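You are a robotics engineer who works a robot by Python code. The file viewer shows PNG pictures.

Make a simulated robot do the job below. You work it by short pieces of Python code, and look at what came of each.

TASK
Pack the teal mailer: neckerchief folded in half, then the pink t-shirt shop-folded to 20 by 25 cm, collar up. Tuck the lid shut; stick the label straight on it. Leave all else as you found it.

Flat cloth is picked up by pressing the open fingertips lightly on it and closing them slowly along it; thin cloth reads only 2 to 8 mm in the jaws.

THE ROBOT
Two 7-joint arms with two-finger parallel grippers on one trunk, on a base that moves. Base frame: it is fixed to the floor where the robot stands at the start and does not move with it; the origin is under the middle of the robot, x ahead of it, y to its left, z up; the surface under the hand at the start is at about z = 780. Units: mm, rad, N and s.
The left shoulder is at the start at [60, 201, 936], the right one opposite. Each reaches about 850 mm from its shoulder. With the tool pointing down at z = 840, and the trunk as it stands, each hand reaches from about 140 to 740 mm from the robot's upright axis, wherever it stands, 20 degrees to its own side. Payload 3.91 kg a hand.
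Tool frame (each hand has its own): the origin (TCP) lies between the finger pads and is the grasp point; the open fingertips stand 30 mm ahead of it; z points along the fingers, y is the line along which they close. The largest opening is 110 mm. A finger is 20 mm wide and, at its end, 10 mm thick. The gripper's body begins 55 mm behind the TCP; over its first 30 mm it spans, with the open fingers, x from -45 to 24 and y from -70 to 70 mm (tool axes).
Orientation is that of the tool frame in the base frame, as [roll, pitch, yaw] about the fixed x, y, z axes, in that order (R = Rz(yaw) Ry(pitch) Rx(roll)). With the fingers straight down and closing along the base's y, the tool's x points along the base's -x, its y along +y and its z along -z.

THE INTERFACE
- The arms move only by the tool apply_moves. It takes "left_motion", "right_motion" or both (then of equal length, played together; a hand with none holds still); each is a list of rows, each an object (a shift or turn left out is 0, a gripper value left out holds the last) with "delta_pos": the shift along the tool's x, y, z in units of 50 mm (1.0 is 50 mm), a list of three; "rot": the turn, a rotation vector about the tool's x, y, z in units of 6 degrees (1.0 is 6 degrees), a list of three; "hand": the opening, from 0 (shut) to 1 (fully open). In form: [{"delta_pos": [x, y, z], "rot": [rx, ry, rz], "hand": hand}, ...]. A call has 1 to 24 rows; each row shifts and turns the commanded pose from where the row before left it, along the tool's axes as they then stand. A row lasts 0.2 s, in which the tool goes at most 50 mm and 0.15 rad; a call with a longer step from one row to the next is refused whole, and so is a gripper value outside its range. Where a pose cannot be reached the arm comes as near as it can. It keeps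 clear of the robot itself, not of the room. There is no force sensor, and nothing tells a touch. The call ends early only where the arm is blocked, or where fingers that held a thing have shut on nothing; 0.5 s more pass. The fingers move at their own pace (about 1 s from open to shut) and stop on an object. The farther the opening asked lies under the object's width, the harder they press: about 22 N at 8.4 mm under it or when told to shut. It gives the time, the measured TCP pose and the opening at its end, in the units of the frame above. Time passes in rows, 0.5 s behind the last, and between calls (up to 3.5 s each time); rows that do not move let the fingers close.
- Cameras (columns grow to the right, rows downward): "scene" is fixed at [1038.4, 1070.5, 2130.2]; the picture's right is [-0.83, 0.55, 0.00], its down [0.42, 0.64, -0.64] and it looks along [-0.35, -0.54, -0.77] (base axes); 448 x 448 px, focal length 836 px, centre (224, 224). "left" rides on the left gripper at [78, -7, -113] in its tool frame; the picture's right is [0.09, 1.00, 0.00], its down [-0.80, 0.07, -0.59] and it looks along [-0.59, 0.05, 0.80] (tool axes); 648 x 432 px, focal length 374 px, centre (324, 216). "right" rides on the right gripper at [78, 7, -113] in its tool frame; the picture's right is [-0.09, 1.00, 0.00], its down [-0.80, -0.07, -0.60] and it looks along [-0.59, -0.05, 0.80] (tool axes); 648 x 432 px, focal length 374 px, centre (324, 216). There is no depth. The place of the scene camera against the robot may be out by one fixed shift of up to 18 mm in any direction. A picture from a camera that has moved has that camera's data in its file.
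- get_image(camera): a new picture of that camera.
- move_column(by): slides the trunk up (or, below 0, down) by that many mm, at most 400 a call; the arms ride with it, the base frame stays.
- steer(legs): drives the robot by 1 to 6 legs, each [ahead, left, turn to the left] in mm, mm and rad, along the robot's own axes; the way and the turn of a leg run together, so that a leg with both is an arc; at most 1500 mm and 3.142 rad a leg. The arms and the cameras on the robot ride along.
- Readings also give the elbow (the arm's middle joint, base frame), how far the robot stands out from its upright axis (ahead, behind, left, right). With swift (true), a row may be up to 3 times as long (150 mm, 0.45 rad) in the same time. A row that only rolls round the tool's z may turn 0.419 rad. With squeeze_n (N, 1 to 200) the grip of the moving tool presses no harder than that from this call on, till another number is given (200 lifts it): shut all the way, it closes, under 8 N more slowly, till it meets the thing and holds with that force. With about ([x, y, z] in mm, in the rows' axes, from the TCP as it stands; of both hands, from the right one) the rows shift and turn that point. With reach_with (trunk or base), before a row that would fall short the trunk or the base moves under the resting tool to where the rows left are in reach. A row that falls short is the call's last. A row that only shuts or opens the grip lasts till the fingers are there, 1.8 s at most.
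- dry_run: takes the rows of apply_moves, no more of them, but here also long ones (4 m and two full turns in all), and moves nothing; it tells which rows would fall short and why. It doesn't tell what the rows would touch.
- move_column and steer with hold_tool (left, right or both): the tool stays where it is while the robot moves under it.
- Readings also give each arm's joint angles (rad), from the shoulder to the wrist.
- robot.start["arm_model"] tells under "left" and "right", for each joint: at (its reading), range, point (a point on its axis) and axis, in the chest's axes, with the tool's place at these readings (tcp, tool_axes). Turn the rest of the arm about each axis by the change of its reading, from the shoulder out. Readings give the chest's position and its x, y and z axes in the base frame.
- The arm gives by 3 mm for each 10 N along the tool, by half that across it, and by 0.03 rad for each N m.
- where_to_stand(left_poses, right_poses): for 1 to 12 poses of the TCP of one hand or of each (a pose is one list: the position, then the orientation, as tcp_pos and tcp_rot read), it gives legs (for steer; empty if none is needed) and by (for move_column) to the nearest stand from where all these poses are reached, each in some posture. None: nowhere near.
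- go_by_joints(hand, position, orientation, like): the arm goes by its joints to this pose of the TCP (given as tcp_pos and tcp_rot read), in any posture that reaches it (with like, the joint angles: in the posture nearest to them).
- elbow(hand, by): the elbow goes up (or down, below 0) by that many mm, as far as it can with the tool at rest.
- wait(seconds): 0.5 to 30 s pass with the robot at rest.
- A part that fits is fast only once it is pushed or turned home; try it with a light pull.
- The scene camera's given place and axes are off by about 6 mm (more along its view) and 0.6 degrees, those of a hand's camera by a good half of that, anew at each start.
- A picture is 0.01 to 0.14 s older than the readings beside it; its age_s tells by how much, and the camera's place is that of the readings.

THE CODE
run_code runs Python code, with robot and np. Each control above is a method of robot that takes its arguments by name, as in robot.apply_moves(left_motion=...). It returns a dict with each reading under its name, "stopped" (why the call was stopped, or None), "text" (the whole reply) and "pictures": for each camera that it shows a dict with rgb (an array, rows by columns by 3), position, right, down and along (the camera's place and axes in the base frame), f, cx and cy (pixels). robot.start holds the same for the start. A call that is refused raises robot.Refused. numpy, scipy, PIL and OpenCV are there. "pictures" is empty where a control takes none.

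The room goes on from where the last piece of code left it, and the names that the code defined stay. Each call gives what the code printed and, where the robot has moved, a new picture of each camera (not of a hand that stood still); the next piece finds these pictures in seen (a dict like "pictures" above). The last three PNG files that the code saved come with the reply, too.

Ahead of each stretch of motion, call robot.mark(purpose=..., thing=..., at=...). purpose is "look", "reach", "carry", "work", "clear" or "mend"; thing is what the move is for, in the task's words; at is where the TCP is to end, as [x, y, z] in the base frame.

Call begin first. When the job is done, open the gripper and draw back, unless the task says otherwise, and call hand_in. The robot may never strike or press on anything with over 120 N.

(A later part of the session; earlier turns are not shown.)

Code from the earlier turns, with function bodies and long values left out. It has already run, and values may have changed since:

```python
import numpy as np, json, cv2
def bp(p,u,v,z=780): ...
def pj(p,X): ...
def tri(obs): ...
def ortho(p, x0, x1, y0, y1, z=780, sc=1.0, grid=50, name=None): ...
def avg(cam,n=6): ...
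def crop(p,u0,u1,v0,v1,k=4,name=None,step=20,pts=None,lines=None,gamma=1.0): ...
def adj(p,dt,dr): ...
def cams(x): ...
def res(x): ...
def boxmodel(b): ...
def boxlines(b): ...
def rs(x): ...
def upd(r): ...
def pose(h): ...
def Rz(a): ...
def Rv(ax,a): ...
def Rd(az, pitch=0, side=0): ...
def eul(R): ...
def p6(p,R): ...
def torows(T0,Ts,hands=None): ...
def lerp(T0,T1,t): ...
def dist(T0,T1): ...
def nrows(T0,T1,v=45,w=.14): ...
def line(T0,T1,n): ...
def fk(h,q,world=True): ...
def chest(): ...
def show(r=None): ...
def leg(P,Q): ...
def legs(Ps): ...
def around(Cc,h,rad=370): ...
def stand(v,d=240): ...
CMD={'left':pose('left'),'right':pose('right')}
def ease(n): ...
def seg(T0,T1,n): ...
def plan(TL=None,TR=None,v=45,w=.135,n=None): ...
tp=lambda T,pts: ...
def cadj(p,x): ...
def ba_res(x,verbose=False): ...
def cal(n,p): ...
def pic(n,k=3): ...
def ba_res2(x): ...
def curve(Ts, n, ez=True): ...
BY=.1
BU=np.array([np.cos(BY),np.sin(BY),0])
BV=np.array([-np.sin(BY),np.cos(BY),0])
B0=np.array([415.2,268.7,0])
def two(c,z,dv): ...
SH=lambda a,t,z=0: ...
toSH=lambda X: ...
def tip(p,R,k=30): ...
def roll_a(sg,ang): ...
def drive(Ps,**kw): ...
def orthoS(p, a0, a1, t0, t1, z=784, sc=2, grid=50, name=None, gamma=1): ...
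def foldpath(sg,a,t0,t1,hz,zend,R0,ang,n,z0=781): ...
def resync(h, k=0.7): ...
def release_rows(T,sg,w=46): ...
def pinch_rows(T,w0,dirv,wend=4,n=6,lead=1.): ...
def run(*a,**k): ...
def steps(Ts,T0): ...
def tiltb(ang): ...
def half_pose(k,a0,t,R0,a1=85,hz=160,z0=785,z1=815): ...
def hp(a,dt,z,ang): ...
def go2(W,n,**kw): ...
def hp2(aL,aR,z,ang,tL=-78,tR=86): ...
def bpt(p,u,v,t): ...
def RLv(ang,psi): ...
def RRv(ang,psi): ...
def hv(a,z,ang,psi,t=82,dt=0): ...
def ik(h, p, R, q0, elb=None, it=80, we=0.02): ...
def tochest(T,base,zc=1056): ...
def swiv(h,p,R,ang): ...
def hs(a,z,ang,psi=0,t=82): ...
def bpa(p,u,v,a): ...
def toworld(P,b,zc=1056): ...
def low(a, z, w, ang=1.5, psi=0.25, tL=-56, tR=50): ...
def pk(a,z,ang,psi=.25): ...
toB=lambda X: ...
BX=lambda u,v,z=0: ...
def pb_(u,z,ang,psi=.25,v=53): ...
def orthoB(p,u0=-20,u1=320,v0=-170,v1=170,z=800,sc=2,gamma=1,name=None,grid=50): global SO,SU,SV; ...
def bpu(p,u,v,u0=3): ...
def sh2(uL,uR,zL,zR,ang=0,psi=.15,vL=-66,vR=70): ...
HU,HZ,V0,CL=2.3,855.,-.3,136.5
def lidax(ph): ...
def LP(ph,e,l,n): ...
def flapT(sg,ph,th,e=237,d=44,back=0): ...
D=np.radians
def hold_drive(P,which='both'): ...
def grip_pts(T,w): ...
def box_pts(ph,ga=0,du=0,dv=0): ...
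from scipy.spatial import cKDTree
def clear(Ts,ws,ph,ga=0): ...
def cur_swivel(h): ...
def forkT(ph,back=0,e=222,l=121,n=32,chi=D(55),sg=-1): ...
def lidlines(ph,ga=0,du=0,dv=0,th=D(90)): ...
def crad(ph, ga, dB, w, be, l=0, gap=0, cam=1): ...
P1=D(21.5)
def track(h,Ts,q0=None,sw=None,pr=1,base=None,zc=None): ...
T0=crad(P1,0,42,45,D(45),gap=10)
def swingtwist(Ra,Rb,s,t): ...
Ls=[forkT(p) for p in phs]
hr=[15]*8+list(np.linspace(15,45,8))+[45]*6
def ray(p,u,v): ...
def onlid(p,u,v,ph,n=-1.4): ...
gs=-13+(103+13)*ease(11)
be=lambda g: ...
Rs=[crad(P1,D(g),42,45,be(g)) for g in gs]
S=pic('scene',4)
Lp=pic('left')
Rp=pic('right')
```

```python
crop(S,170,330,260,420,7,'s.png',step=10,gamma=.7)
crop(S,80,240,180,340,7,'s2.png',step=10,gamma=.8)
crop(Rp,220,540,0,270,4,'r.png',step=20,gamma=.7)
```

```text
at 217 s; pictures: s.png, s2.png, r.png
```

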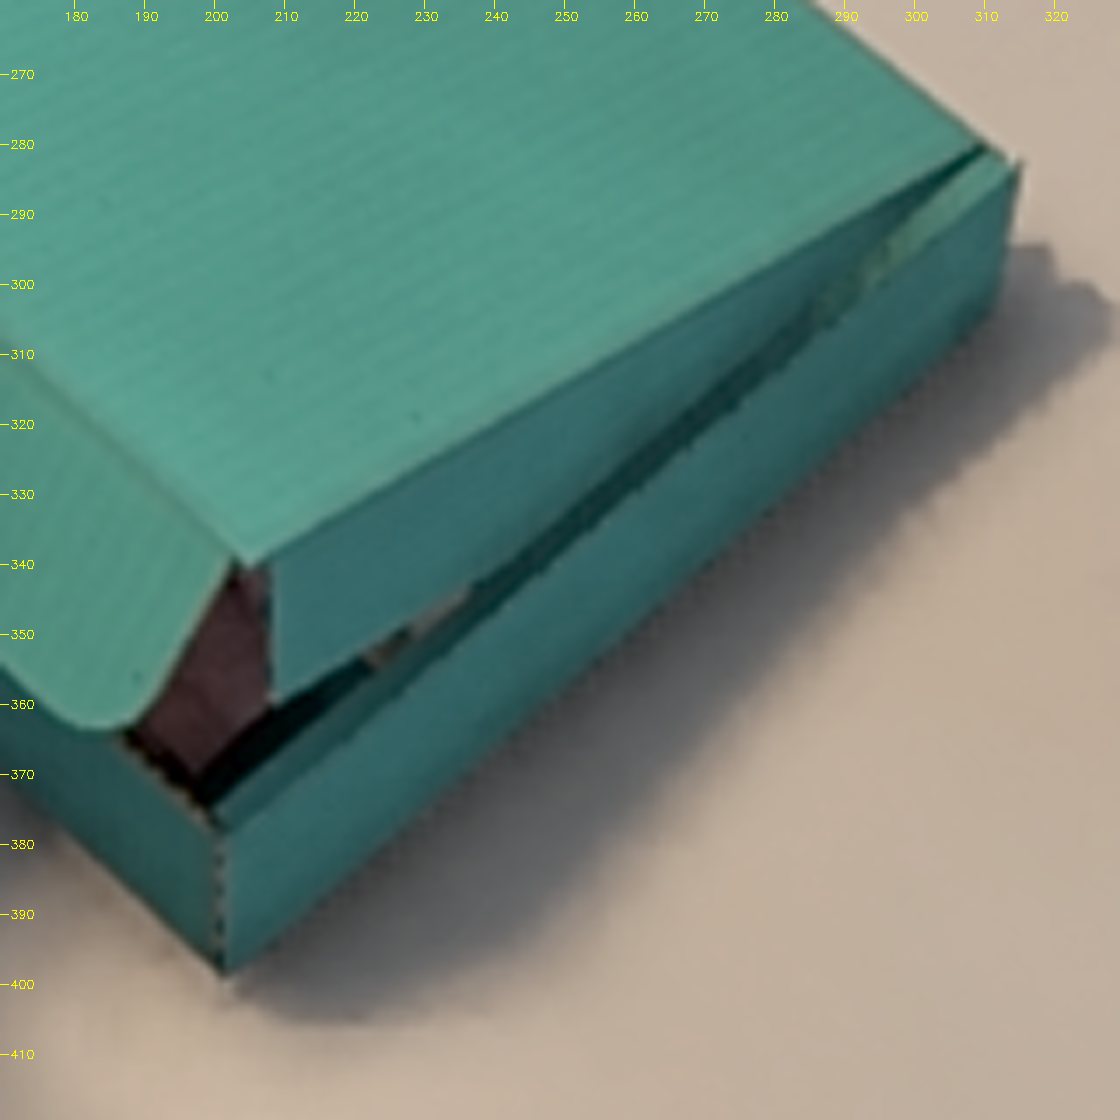

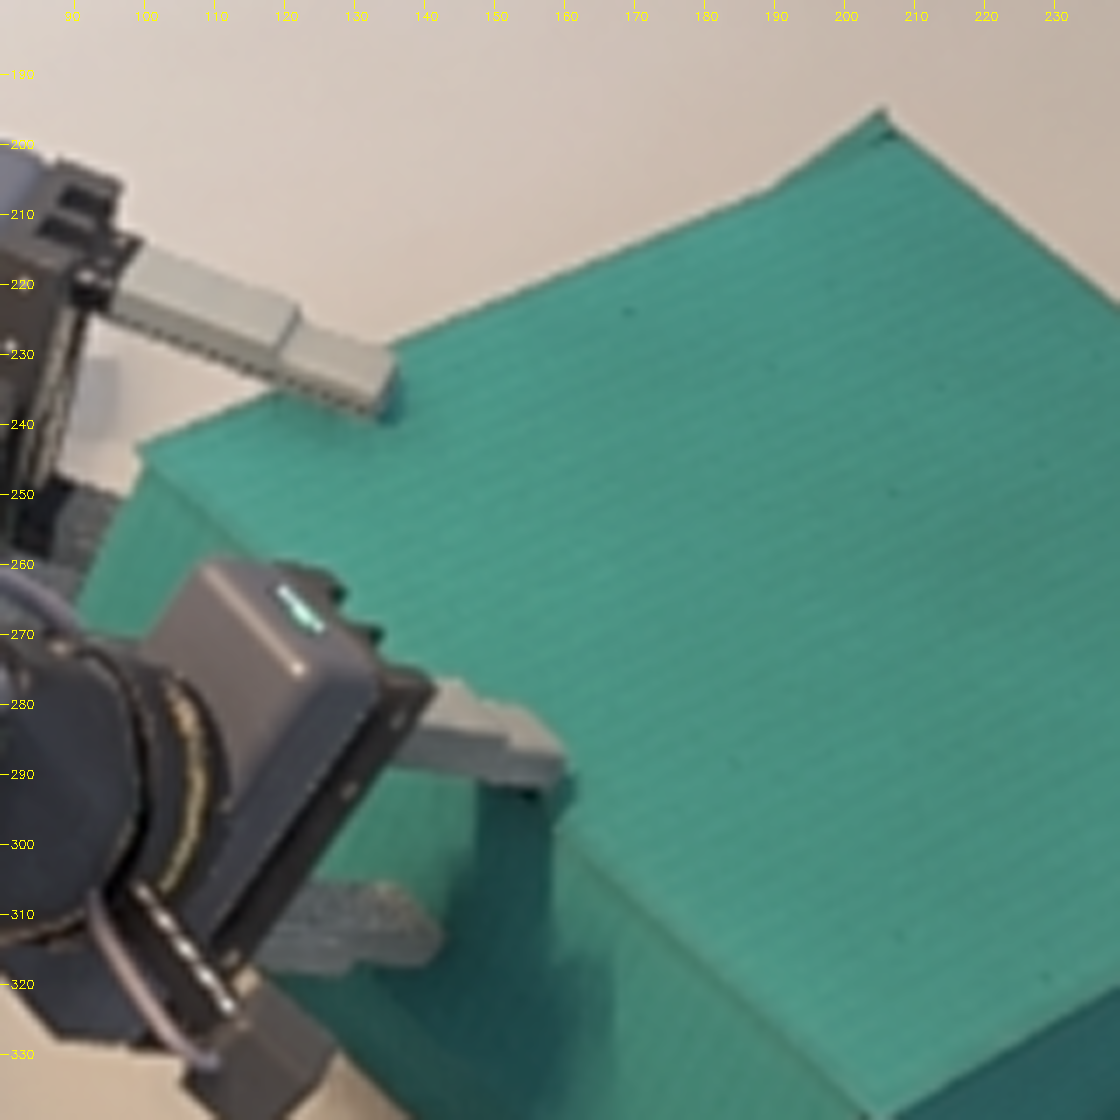

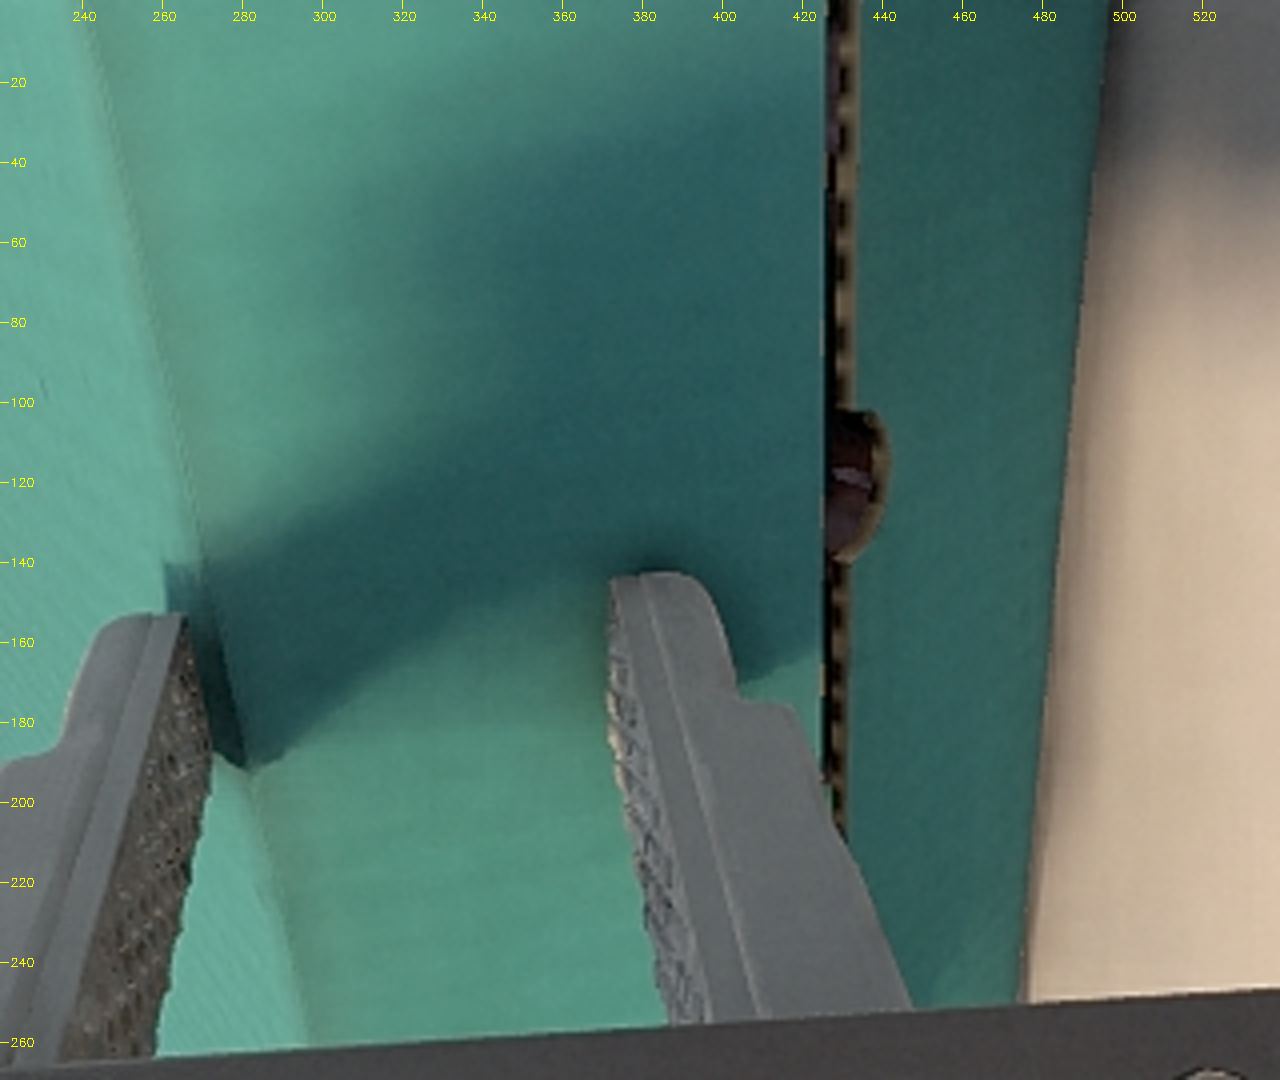

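```python
from scipy.optimize import least_squares
B00,BY0=B0.copy(),0.1
def model(x):
    # x: du,dv,dyaw,ph,ga,dz,tiltv,tiltu  -> functions for box and lid points in the base frame
    x=list(x)+[0]*(8-len(x));du,dv,dy,ph,ga,dz,tv,tu=x
    R0=Rz(BY0);Rm=R0@Rz(dy)@Rv([0,1,0],tv)@Rv([1,0,0],tu);c=np.array([150,0,780.])
    b=lambda u,v,z:B00+R0@(c+[du,dv,dz])+Rm@(np.array([u,v,z])-c)
    l=lambda e,l_,n:b(HU+e*np.cos(ph)+n*np.sin(ph),l_,HZ+e*np.sin(ph)-n*np.cos(ph))
    t=lambda g,l_,o=1.3:l(290+g*np.cos(ga)+o*np.sin(ga),l_,g*np.sin(ga)-o*np.cos(ga))
    return b,l,t
def lres(p,A,B,uvs):
    a,b=pj(p,A),pj(p,B);a=np.array(a);b=np.array(b);n=np.array([b[1]-a[1],a[0]-b[0]]);n/=np.linalg.norm(n)
    return [(np.array(q)-a)@n for q in uvs]
def res(x):
    b,l,t=model(x);o=[]
    for X,q in[(b(1,147,856),(315.5,283.1)),(b(1,147,780),(311.6,304.1)),(b(297,147,856),(201.2,378.8)),(b(297,147,780),(201.6,399.1)),(l(290,137,-1.4),(205.2,340.9)),(l(0,137,-1.4),(310.2,279.9)),(l(263,137,63),(209.1,360.2)),(b(1,-147,856),(205.9,194.9)),(l(290,-137,-1.4),(99.1,243.8))]:
        o+=list(np.array(pj(S,X))-q)
    o+=lres(S,t(63,0),t(63,110),[(169.5,354.3)])
    w=.5
    o+=[w*a for a in lres(Rp,l(291,-50,-1),l(291,50,-1),[(243.3,4.5),(270.8,139.5),(297,259.5)])]
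    o+=[w*a for a in lres(Rp,t(63,-50),t(63,50),[(426,4.5),(425,174.5)])]
    o+=[w*a for a in lres(Rp,b(297,-50,856),b(297,50,856),[(434.5,4.5),(431.5,199.5)])]
    o+=[w*a for a in lres(Rp,b(297,-50,780),b(297,50,780),[(496.5,4.5),(476.3,244.5)])]
    o+=[w*(pj(Rp,b(297,0,856))[1]-121)]
    return np.array(o)
for n in(5,8):
    f=least_squares(res,[-15,-12,.1,.38,1.2,0,0,0][:n],x_scale=[1,1,.01,.01,.01,1,.01,.01][:n]);x=f.x
    print(x[:2].round(1),np.degrees(x[2:5]).round(1),x[5:].round(3),f.fun.round(1))
    if n==5: x5=x
```

```text
[-17.  -15.9] [ 4.9 19.4 59.9] [] [-0.4 -1.4  0.3  0.3 -0.2  0.8  0.3  1.3 -0.  -2.1  0.7 -1.1 -1.5 -1.4  1.4  3.1  1.3  1.8  1.2 -1.   1.   1.8 -0.9 -0.2 -0.2  0.3  0.5 -0.2  0.9]
[-15.8 -17.4] [ 5.2 19.2 62.8] [ 3.53  0.   -0.03] [-0.7 -1.3 -0.8 -0.3  0.   1.6 -0.2  1.3  0.9 -0.   0.4 -1.1 -1.2 -0.1  0.6  1.   1.1  1.6  1.3 -0.3  0.4  0.2 -0.5 -0.6 -0.1 -0.5  0.6 -0.8  1.1]
at 217 s; pictures: none, as the robot has not moved
```

```python
def setbox(x):
    global B0,BU,BV,BY
    b,l,t=model(list(x[:3])+[0,0]);B0=b(0,0,0);BY=BY0+x[2];BU=Rz(BY)[:,0];BV=Rz(BY)[:,1];print('B0',B0.round(1),'BY',round(BY,4))
print('V0',V0)
setbox([-16.5,-16.5,D(5.0)])
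def inlid(X,ph):
    E,N=lidax(ph);d=X-LP(ph,0,0,0);return np.array([d@E,d@BV,d@N]).round(1)
def tips(T,w): return [T[0]+T[1]@np.array([0,s*w/2,30]) for s in(1,-1)]
print('right tips',[inlid(X,D(19.3)) for X in tips(pose('right'),45)])
print('left tips',[inlid(X,D(21.5)) for X in tips(pose('left'),65)])
EC=291.
P2=D(21.0)
way=[CMD['right'],crad(P2,D(38),42,45,D(56),l=-2),crad(P2,D(20),40,45,D(50),l=-40),crad(P2,D(17),38,45,D(48),l=-95)]
Rs=curve(way,7);print(steps(Rs,CMD['right']))
def handgap(TL,wl,TR,wr):
    a=np.vstack(grip_pts(TL,wl));b=np.vstack(grip_pts(TR,wr));return int(cKDTree(a).query(b)[0].min())
fold=[crad(P2,D(g),38,45,be(g),l=-95) for g in(40,60,80,100,115,130)]
print([handgap(CMD['left'],65,T,45) for T in Rs+fold])
track('right',Rs+fold,pr=3)
run(R=Rs+fold,dry=True)
```

```text
V0 -0.3
B0 [402.3 237.7  -0. ] BY 0.1873
right tips [array([305.6,   5. ,  35.4]), array([284.8,   7.7,  -4.4])]
left tips [array([ 226.6, -113.5,    1.4]), array([ 225.9, -115.2,   66.3])]
[(9, 0.04), (16, 0.08), (13, 0.07), (28, 0.06), (25, 0.03), (25, 0.02), (13, 0.01)]
[110, 111, 109, 89, 73, 56, 49, 44, 36, 29, 21, 16, 13]
0 [-0.67  0.77 -0.21  1.74 -1.34  0.47  0.03] 0.0 margin 0.91 J 4 el [1002.  474. 1332.]
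3 [-0.53  0.76  0.07  1.53 -0.9   0.75 -0.52] 0.0 margin 1.12 J 4 el [ 983.  501. 1325.]
6 [-0.6   0.89  0.13  1.33 -0.83  0.89 -0.55] 0.0 margin 1.11 J 6 el [ 970.  460. 1305.]
9 [-0.73  0.93 -0.1   1.5  -1.12  0.59 -0.16] 0.0 margin 1.13 J 2 el [ 990.  426. 1306.]
12 [-0.85  1.01 -0.31  1.52 -1.38  0.44  0.19] 0.0 margin 1.05 J 2 el [1008.  388. 1298.]
every row is in reach
at 217 s; pictures: scene
```

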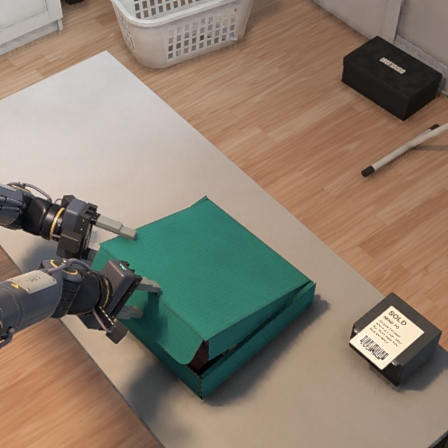

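```python
robot.mark(purpose='mend',thing='tuck flap of the mailer lid',at=Rs[-1][0].round().tolist())
r=run(R=Rs,hr=45,frm='cmd')
S=pic('scene',4);Lp=pic('left');Rp=pic('right')
crop(S,60,340,160,440,4,'s.png',lines=lidlines(P2,D(25)))
crop(Lp,0,648,0,432,2,'l.png',lines=lidlines(P2,D(25)),step=50)
crop(Rp,0,648,0,432,2,'r.png',lines=lidlines(P2,D(25)),step=50,gamma=.8)
```

```text
stopped: None t 219.3
left [664.9, 146.3, 912.6] [1.782, 0.305, -2.395] w 65.6 q [-0.197, 1.143, -0.798, 1.546, -1.147, -1.487, -0.632] el [921.0, 126.0, 1207.0]
right [720.2, 200.5, 1006.1] [-2.67, -0.002, 1.759] w 44.7 q [-0.599, 0.885, 0.133, 1.333, -0.834, 0.899, -0.541] el [973.0, 462.0, 1306.0]
base [1259.5, 352.2, -3.038] chest [1258.3, 352.8, 1054.1] out [650.0, 290.0, 380.0, 300.0]
right err [ 0.5 -0.3  0.7] 0.002
at 219 s; pictures: scene, right, s.png, l.png, r.png
```

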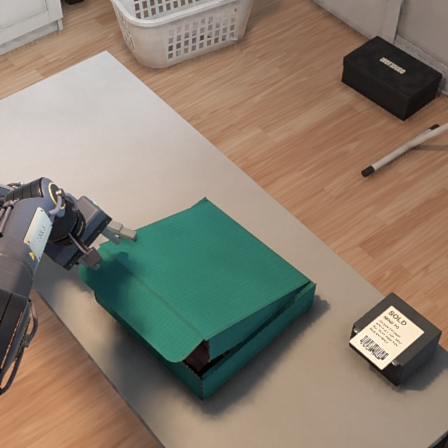

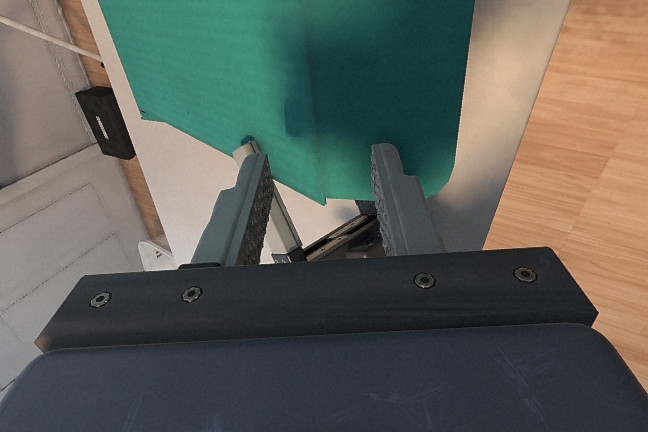

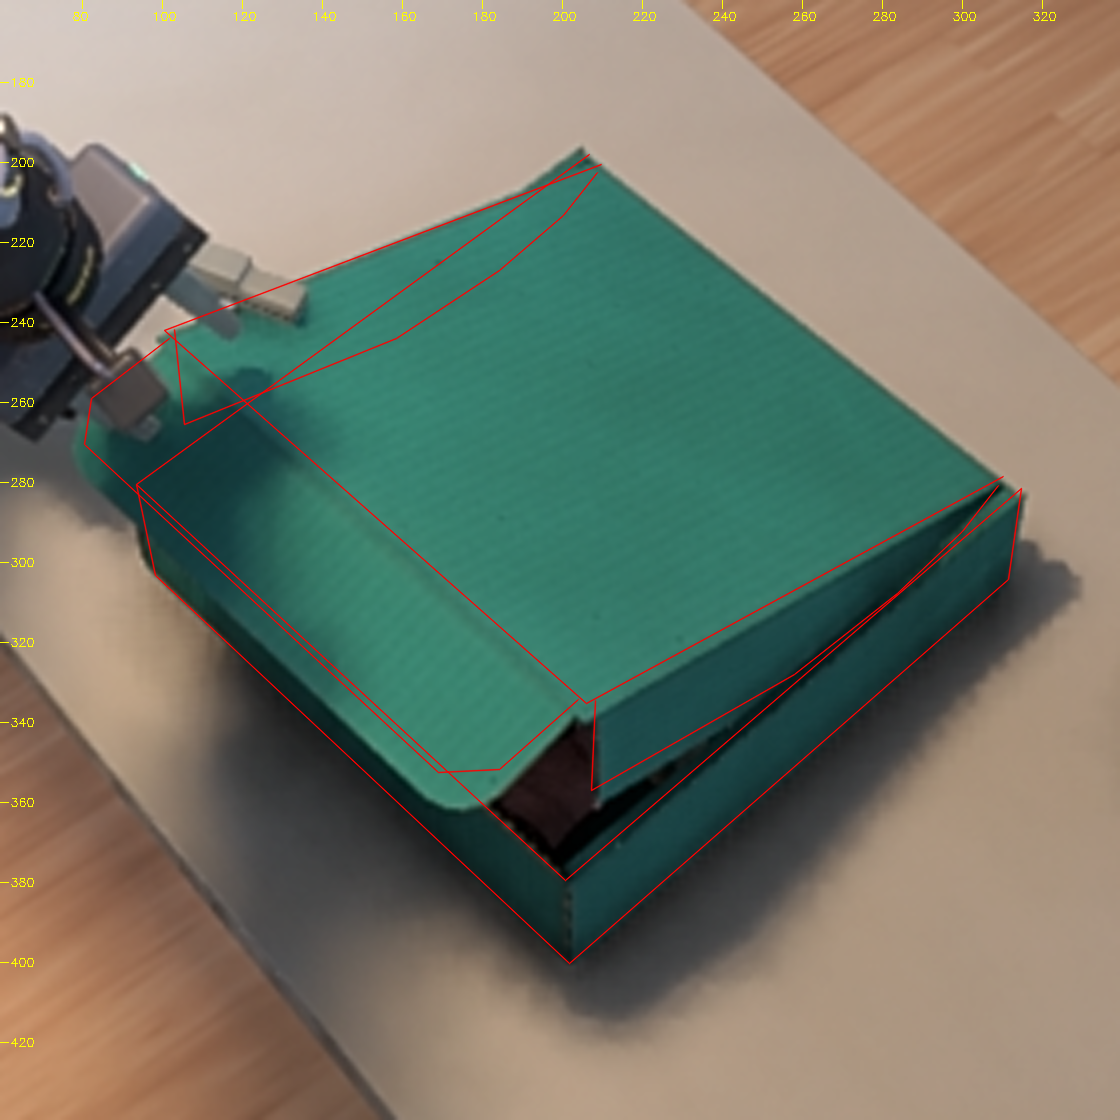

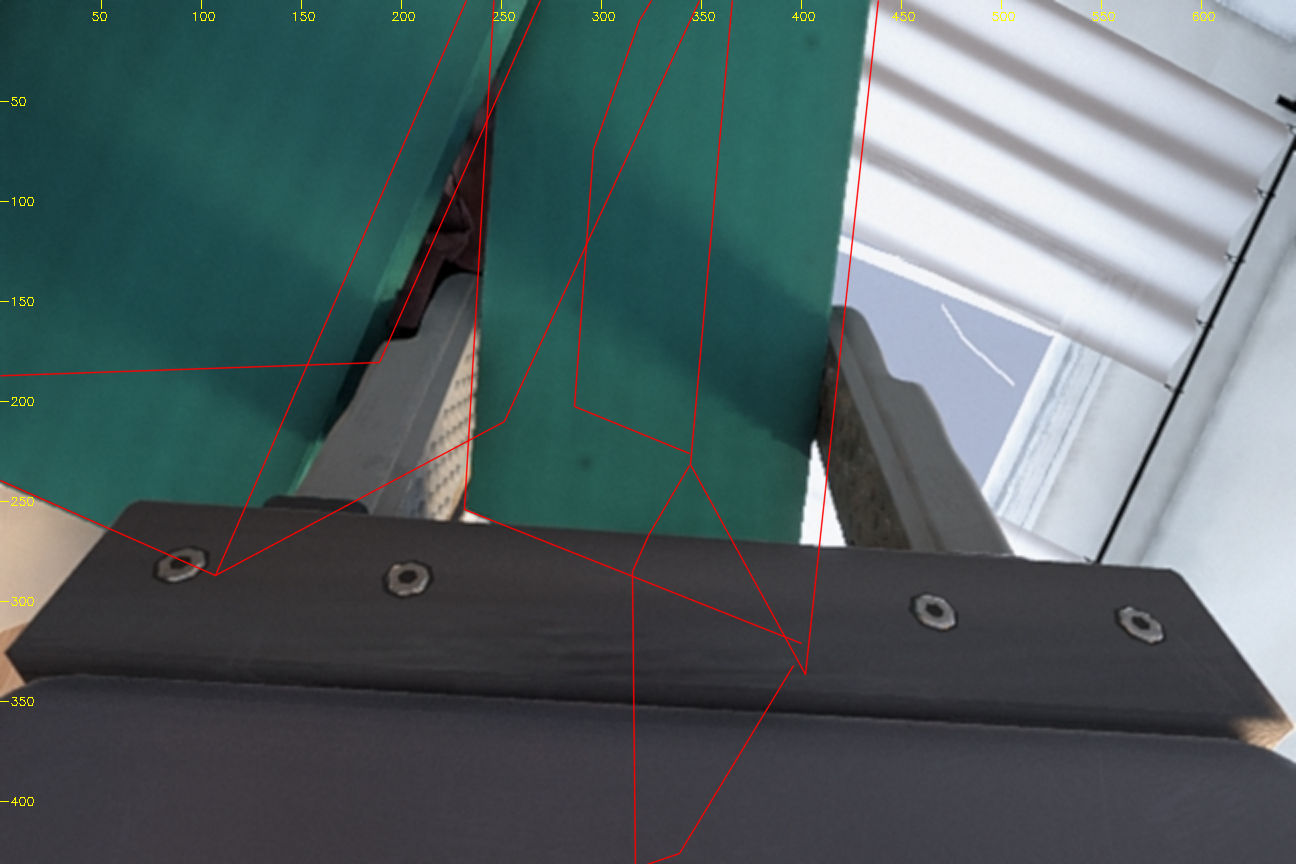

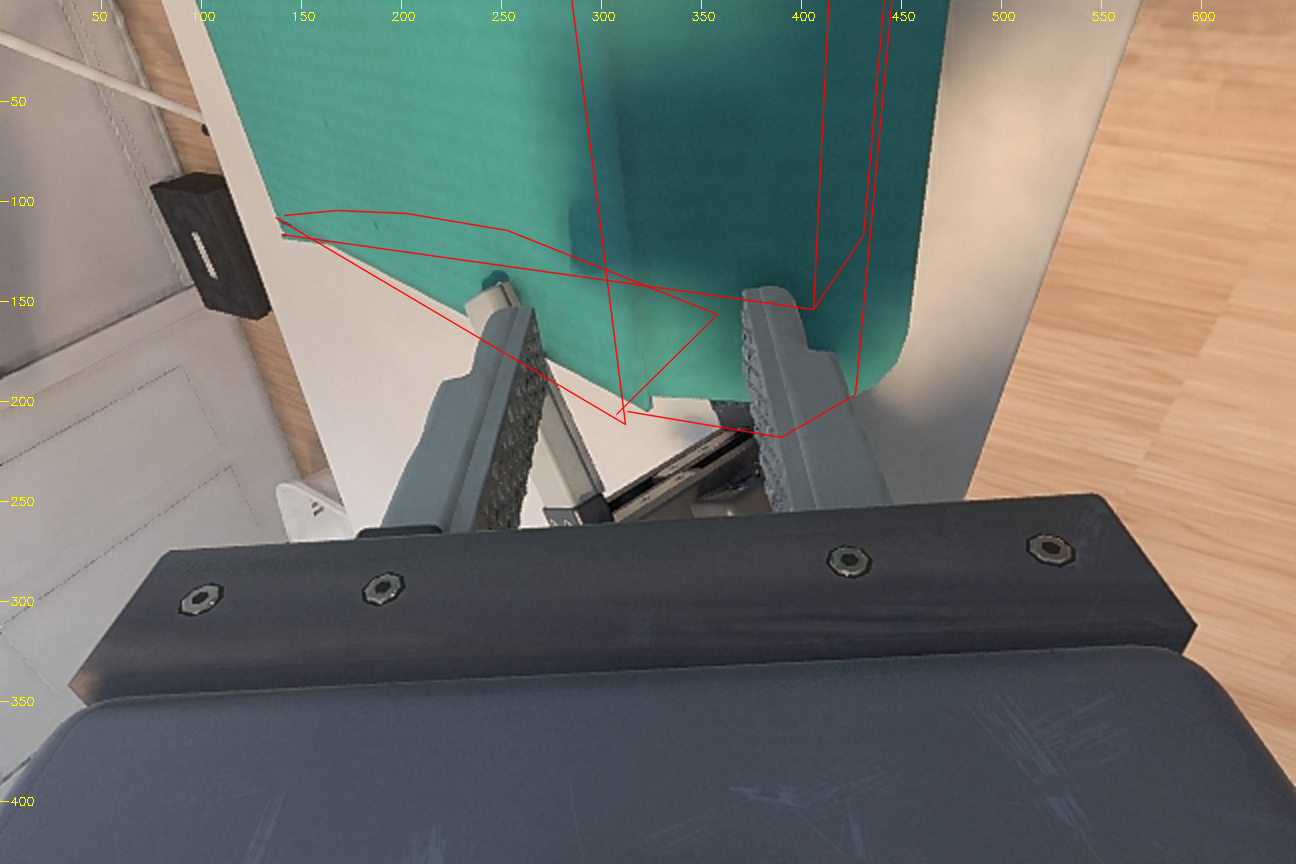

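```python
crop(S,150,330,260,420,6,'s.png',step=10,gamma=.7)
crop(S,60,230,180,350,6,'s2.png',step=10,gamma=.6)
crop(Rp,90,500,0,260,3,'r.png',step=20,gamma=.6)
```

```text
at 219 s; pictures: s.png, s2.png, r.png
```

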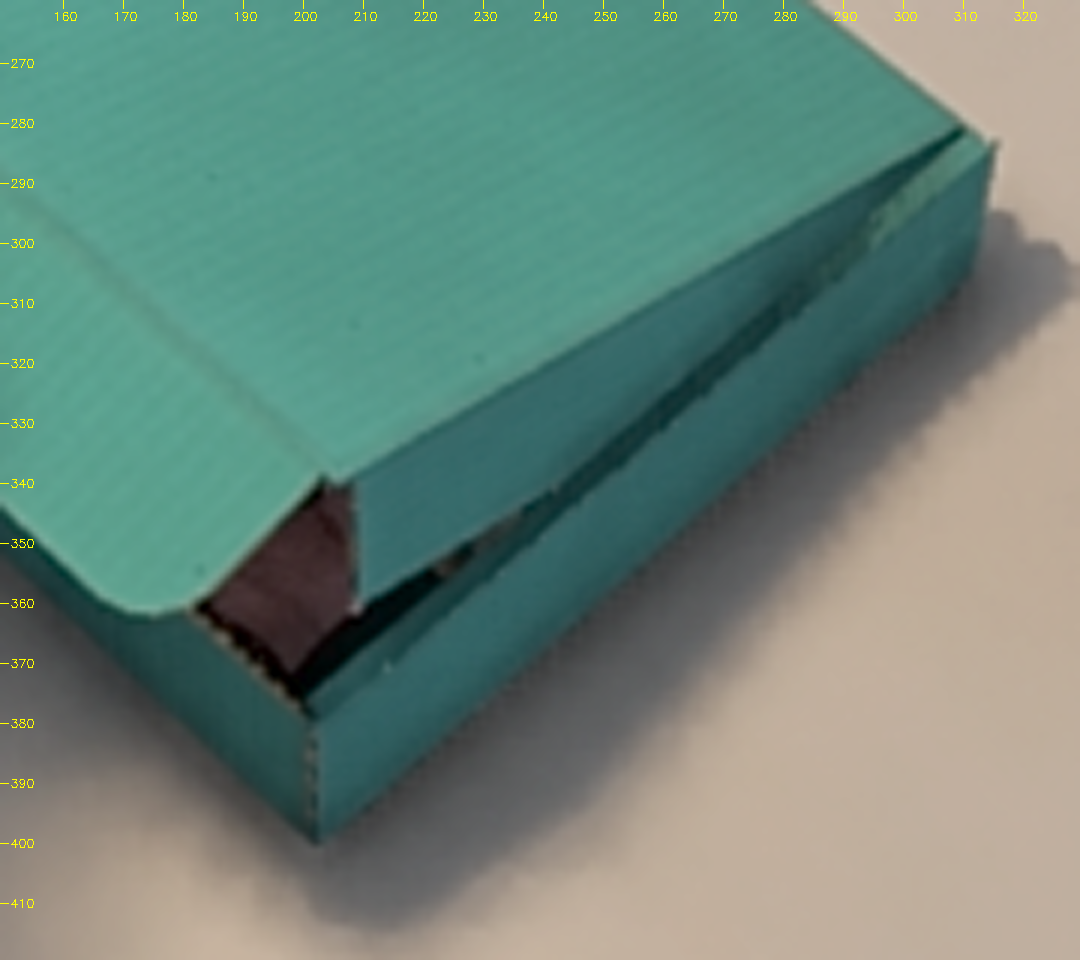

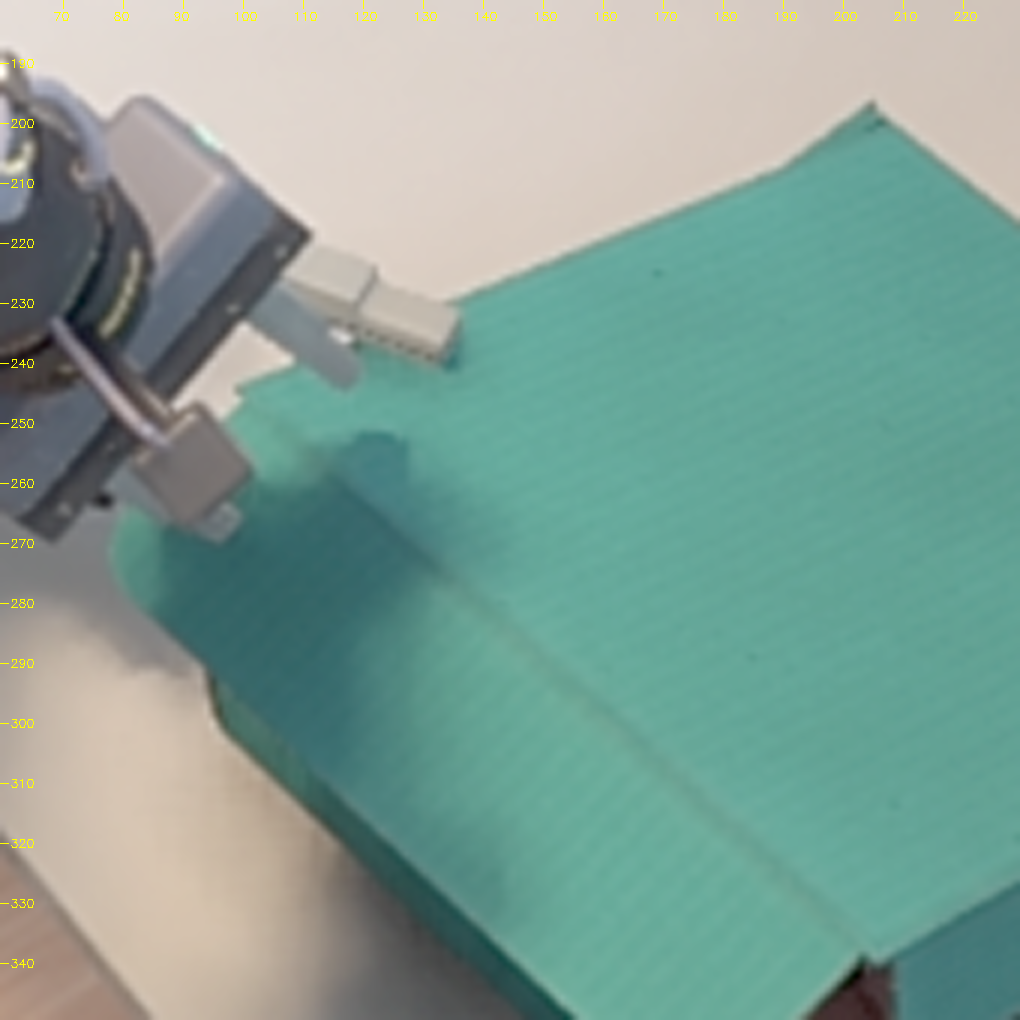

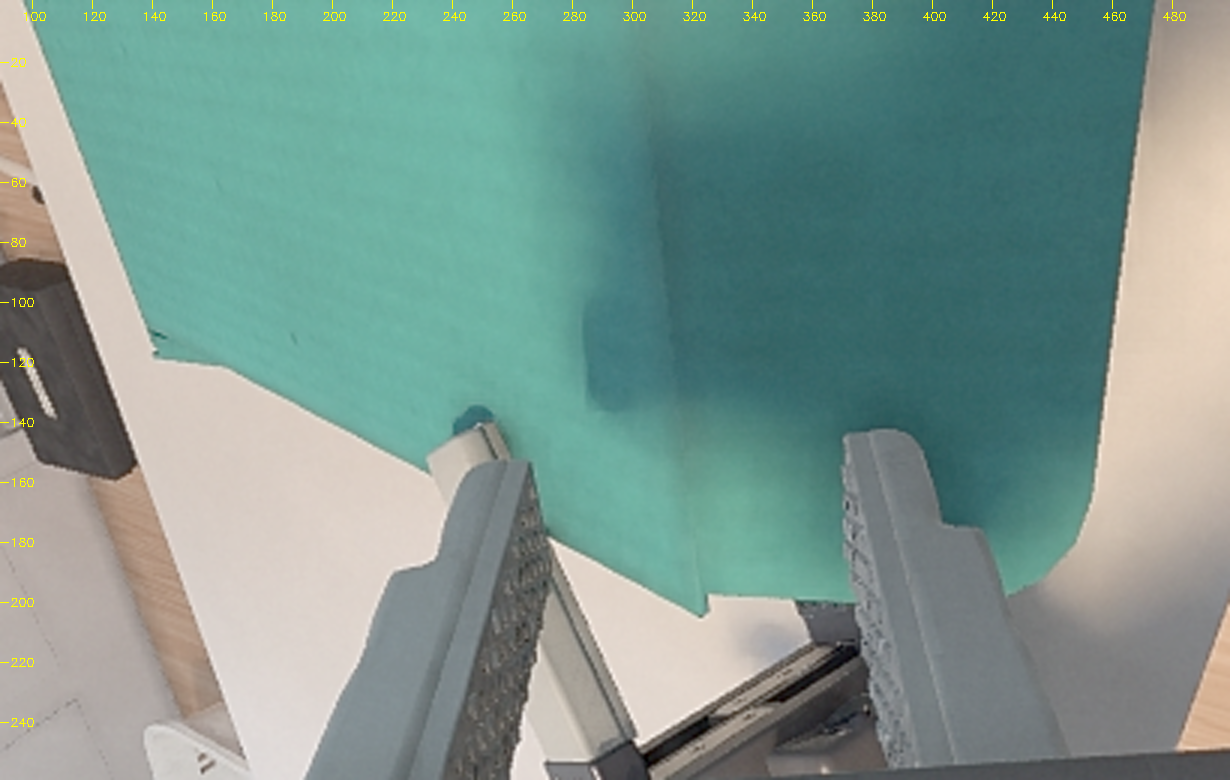

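```python
def fitbox(obs,x0,n=5,pr=True):
    # obs: list of (picture, function(b,l,t)->point or (A,B), pixel or pixels, weight)
    def rs(x):
        b,l,t=model(x);o=[]
        for p,fn,q,w in obs:
            X=fn(b,l,t)
            if isinstance(X,tuple): o+=[w*a for a in lres(p,X[0],X[1],q)]
            else: o+=list(w*(np.array(pj(p,X))-q))
        return np.array(o)
    f=least_squares(rs,(list(x0)+[0]*8)[:n],x_scale=[1,1,.01,.01,.01,1,.01,.01][:n]);x=f.x
    if pr: print(x[:2].round(1),np.degrees(x[2:5]).round(1),x[5:].round(3),f.fun.round(1))
    return x
c=lambda u0,v0,k:(lambda X,Y:(u0+X/k-.5,v0+Y/k-.5))
a=c(150,260,6);a2=c(60,180,6);a3=c(90,0,3)
obs=[(S,lambda b,l,t:b(1,147,856),a(997,146),1),(S,lambda b,l,t:b(1,147,780),a(972,275),1),(S,lambda b,l,t:b(297,147,856),a(315,720),1),(S,lambda b,l,t:b(297,147,780),a(317,847),1),
(S,lambda b,l,t:l(290,137,-1.4),a(338,486),1),(S,lambda b,l,t:l(0,137,-1.4),a(962,124),1),(S,lambda b,l,t:l(263,137,63),a(360,607),1),(S,lambda b,l,t:b(1,-147,856),a2(875,100),1),(S,lambda b,l,t:l(290,-137,-1.4),a2(235,388),1),(S,lambda b,l,t:b(297,-147,780),a2(220,730),1),
(S,lambda b,l,t:(t(63,0),t(63,110)),[a(0,505),a(90,592),a2(150,615)],1),(S,lambda b,l,t:(t(0,133),t(40,133)),[a(210,590)],1),
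(Rp,lambda b,l,t:l(290,-137,-1.4),a3(704,616),.4),(Rp,lambda b,l,t:(l(290,-137,-1.4),l(290,0,-1.4)),[a3(650,100),a3(668,300)],.4),(Rp,lambda b,l,t:(t(63,0),t(63,-110)),[a3(1153,10),a3(1095,470)],.4),(Rp,lambda b,l,t:b(1,-147,856),a3(153,357),.4),(Rp,lambda b,l,t:(t(0,-133),t(40,-133)),[a3(720,594),a3(840,600)],.4),
(Rp,lambda b,l,t:(l(0,-137,-1.4),l(290,-137,-1.4)),[a3(300,402),a3(600,563)],.4)]
x5=fitbox(obs,[-16,-16,.09,.34,.6]);x8=fitbox(obs,x5,8)
X=tri([(S,*a2(235,388)),(Rp,*a3(704,616))]);print(X);X=X[0] if isinstance(X,tuple) else X
print(inlid(X,P2),toB(X))
print('left tips',[inlid(X,P2) for X in tips(pose('left'),65.6)])
```

```text
[-14.3 -15.3] [ 5.2 19.3 32.8] [] [-1.4 -1.6 -0.5 -0.4 -1.4  1.2 -0.9  0.8 -1.3 -0.4  0.2 -0.8 -2.5 -0.6  0.7  2.6  0.5  3.   1.3  3.4 -1.1 -1.6  0.1  0.3  1.1 -0.4  1.5  1.8  3.5  3.   0.5 -0.8  0.3
  0.5  0.  -0.9]
[ -9. -11.] [ 5.5 17.7 32.4] [12.37 -0.03 -0.01] [-0.5 -1.5 -0.7  0.2 -0.6 -0.1 -1.2  0.3  0.1  0.8  1.  -0.8 -1.5  0.4  0.5  1.6  0.4  2.8 -0.8  1.3 -0.9 -1.4  0.3 -1.4  0.1  0.2  0.3  0.6  1.1  0.9 -1.9 -0.8  0.8
  1.   1.   0.1]
(array([693.45, 139.61, 936.87]), [array([0.8, 0.3]), array([0.7, 2.3])])
[ 277.2 -150.3   18.7] [ 267.8  -150.56  936.87]
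left tips [array([ 228.2, -111.8,   -0.4]), array([ 228.4, -113.2,   65.2])]
at 219 s; pictures: none, as the robot has not moved
```

```python
def fingerlines(T,w):
    Ls=[]
    for s in(1,-1):
        f=lambda x,y,z:T[0]+T[1]@np.array([x,s*(w/2+y),z])
        Ls+=[[f(10,0,-20),f(10,0,30),f(-10,0,30),f(-10,0,-20)],[f(10,10,8),f(10,10,30),f(-10,10,30),f(-10,10,8)],[f(10,0,30),f(10,10,30)],[f(-10,0,30),f(-10,10,30)]]
    return Ls
crop(Rp,210,450,100,270,5,'r.png',step=20,gamma=.6,lines=fingerlines(pose('left'),65.6)+fingerlines(pose('right'),44.7))
crop(S,80,160,210,280,12,'s.png',step=10,gamma=.7,lines=fingerlines(pose('left'),65.6)+fingerlines(pose('right'),44.7))
for n in(-1.4,1,4): print(onlid(Rp,*a3(704,616),P2,n),onlid(Rp,*a3(668,300),P2,n),onlid(S,*a2(235,388),P2,n))
```

```text
[ 301.7 -126.9   -1.4] [300.8 -69.2  -1.4] [ 296.9 -134.1   -1.4]
[ 298.8 -129.5    1. ] [297.8 -70.5   1. ] [ 294.6 -136.2    1. ]
[ 295.  -132.7    4. ] [294.  -72.1   4. ] [ 291.7 -138.8    4. ]
at 219 s; pictures: r.png, s.png
```

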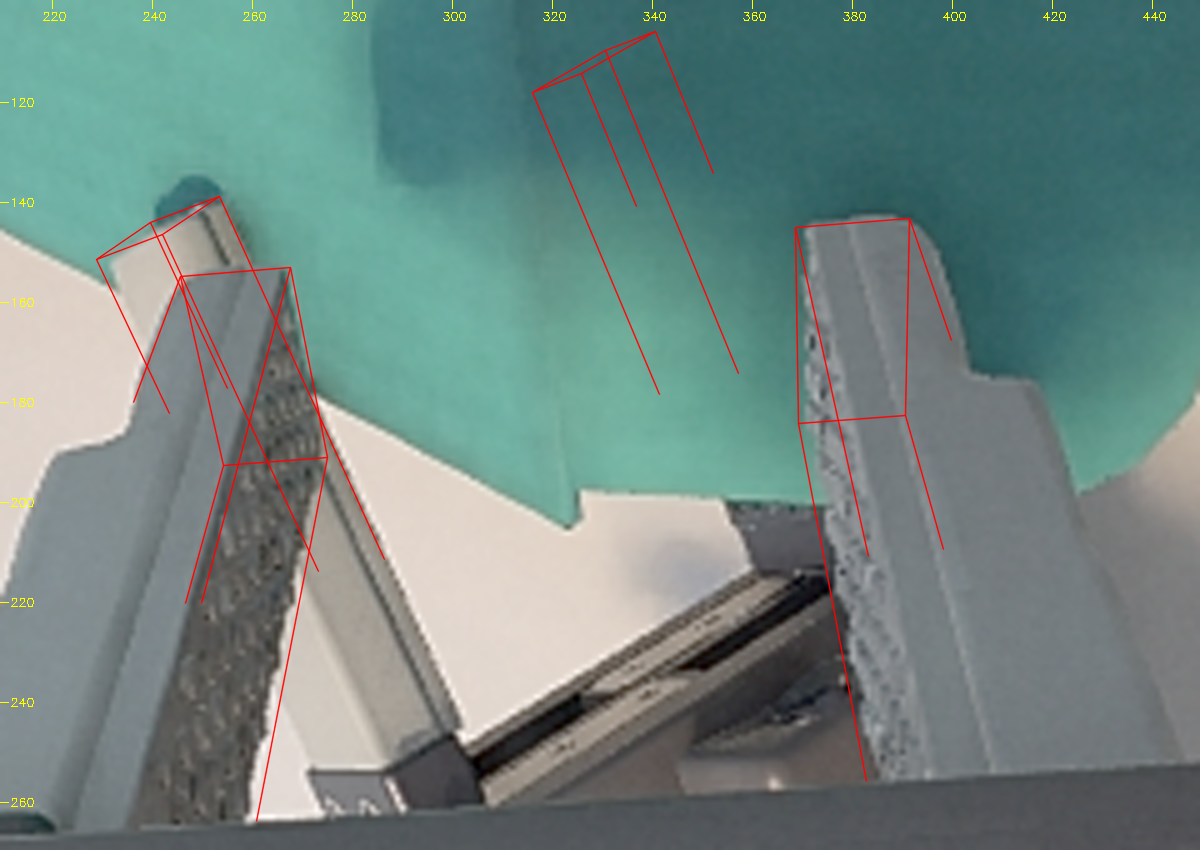

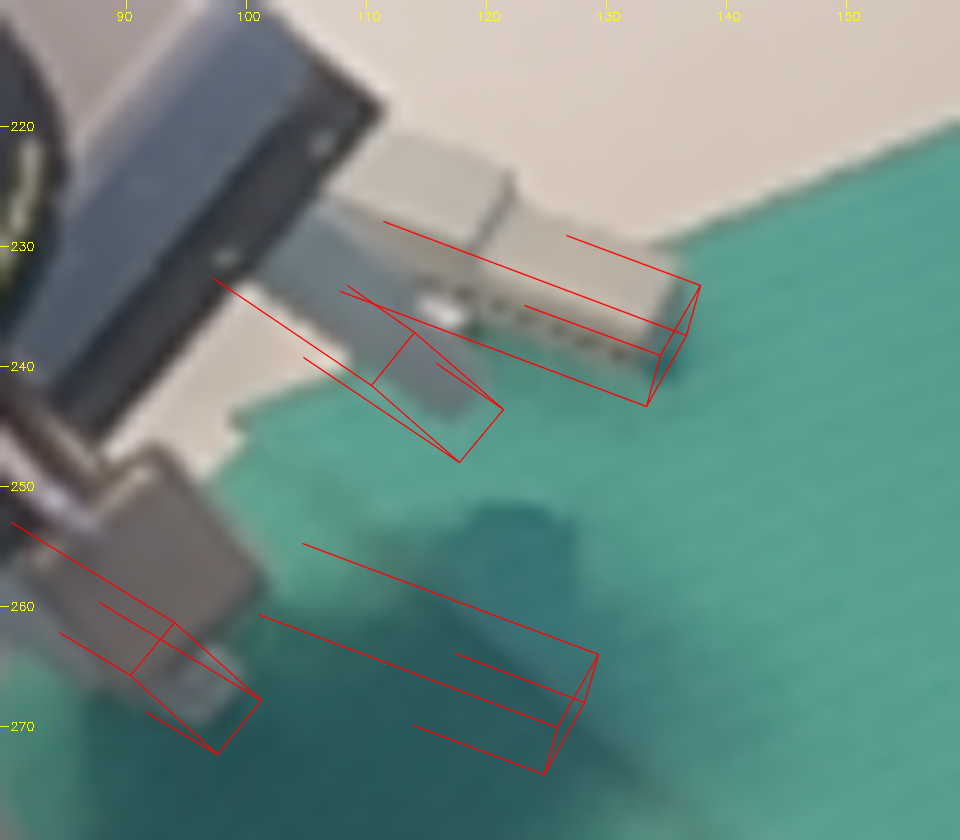

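```python
SOFF=3.5*BU+6.5*BV
_pic0=pic
def pic(n,k=3):
    p=_pic0(n,k)
    if n=='scene': p=dict(p);p['position']=np.array(p['position'])+SOFF
    return p
setbox([-8.7,-8.0,D(5.3)]);P2=D(21.3);EC=290.
print(onlid(Rp,*a3(704,616),P2),onlid(Rp,*a3(668,300),P2),[inlid(X,P2) for X in tips(pose('left'),65.6)],[inlid(X,P2) for X in tips(pose('right'),45)])
LX=-99
gs=22+(106-22)*ease(10)
Rs=[crad(P2,D(g),37,45,D(48+8*(g-22)/84),l=LX) for g in gs]
print(steps(Rs,CMD['right']),[handgap(CMD['left'],65,T,45) for T in Rs],[inlid(X,P2) for X in tips(Rs[-1],45)])
robot.mark(purpose='work',thing='tuck flap of the mailer lid',at=Rs[-1][0].round().tolist())
r=run(L=[CMD['left']]*len(Rs),R=Rs,hl=58,hr=45,frm='cmd',squeeze_n=11)
S=pic('scene',4);Lp=pic('left');Rp=pic('right')
crop(S,60,340,160,440,4,'s.png',lines=lidlines(P2,D(106)))
crop(Lp,0,648,0,432,2,'l.png',lines=lidlines(P2,D(106)),step=50)
crop(Rp,0,648,0,432,2,'r.png',lines=lidlines(P2,D(106)),step=50,gamma=.7)
```

```text
B0 [409.4 246.1   0. ] BY 0.1925
[ 290.9 -137.3   -1.4] [290.4 -78.5  -1.4] [array([ 219.7, -119.9,   -2.6]), array([ 219.5, -121.4,   63. ])] [array([ 321.4, -103.9,    2.8]), array([ 291.5, -103.8,  -30.8])]
[(11, 0.01), (7, 0.02), (7, 0.02), (7, 0.02), (6, 0.02), (6, 0.02), (6, 0.02), (5, 0.02), (5, 0.02), (3, 0.01)] [53, 50, 47, 43, 40, 36, 32, 27, 23, 21] [array([281.1, -99. ,  36. ]), array([256. , -99. ,  -1.4])]
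stopped: None t 221.6
left [662.4, 145.3, 911.8] [1.782, 0.309, -2.389] w 65.6 q [-0.195, 1.147, -0.796, 1.538, -1.141, -1.482, -0.627] el [920.0, 125.0, 1206.0]
right [703.0, 200.6, 963.1] [-2.545, -0.002, 1.768] w 46.4 q [-0.642, 0.941, 0.005, 1.422, -1.002, 0.675, -0.354] el [972.0, 441.0, 1297.0]
base [1259.5, 352.2, -3.038] chest [1258.3, 352.7, 1054.1] out [660.0, 290.0, 380.0, 300.0]
left err [-2.8 -1.9 -1.1] 0.016
right err [ 3.9 -0.9  2. ] 0.01
at 222 s; pictures: scene, right, s.png, l.png, r.png
```

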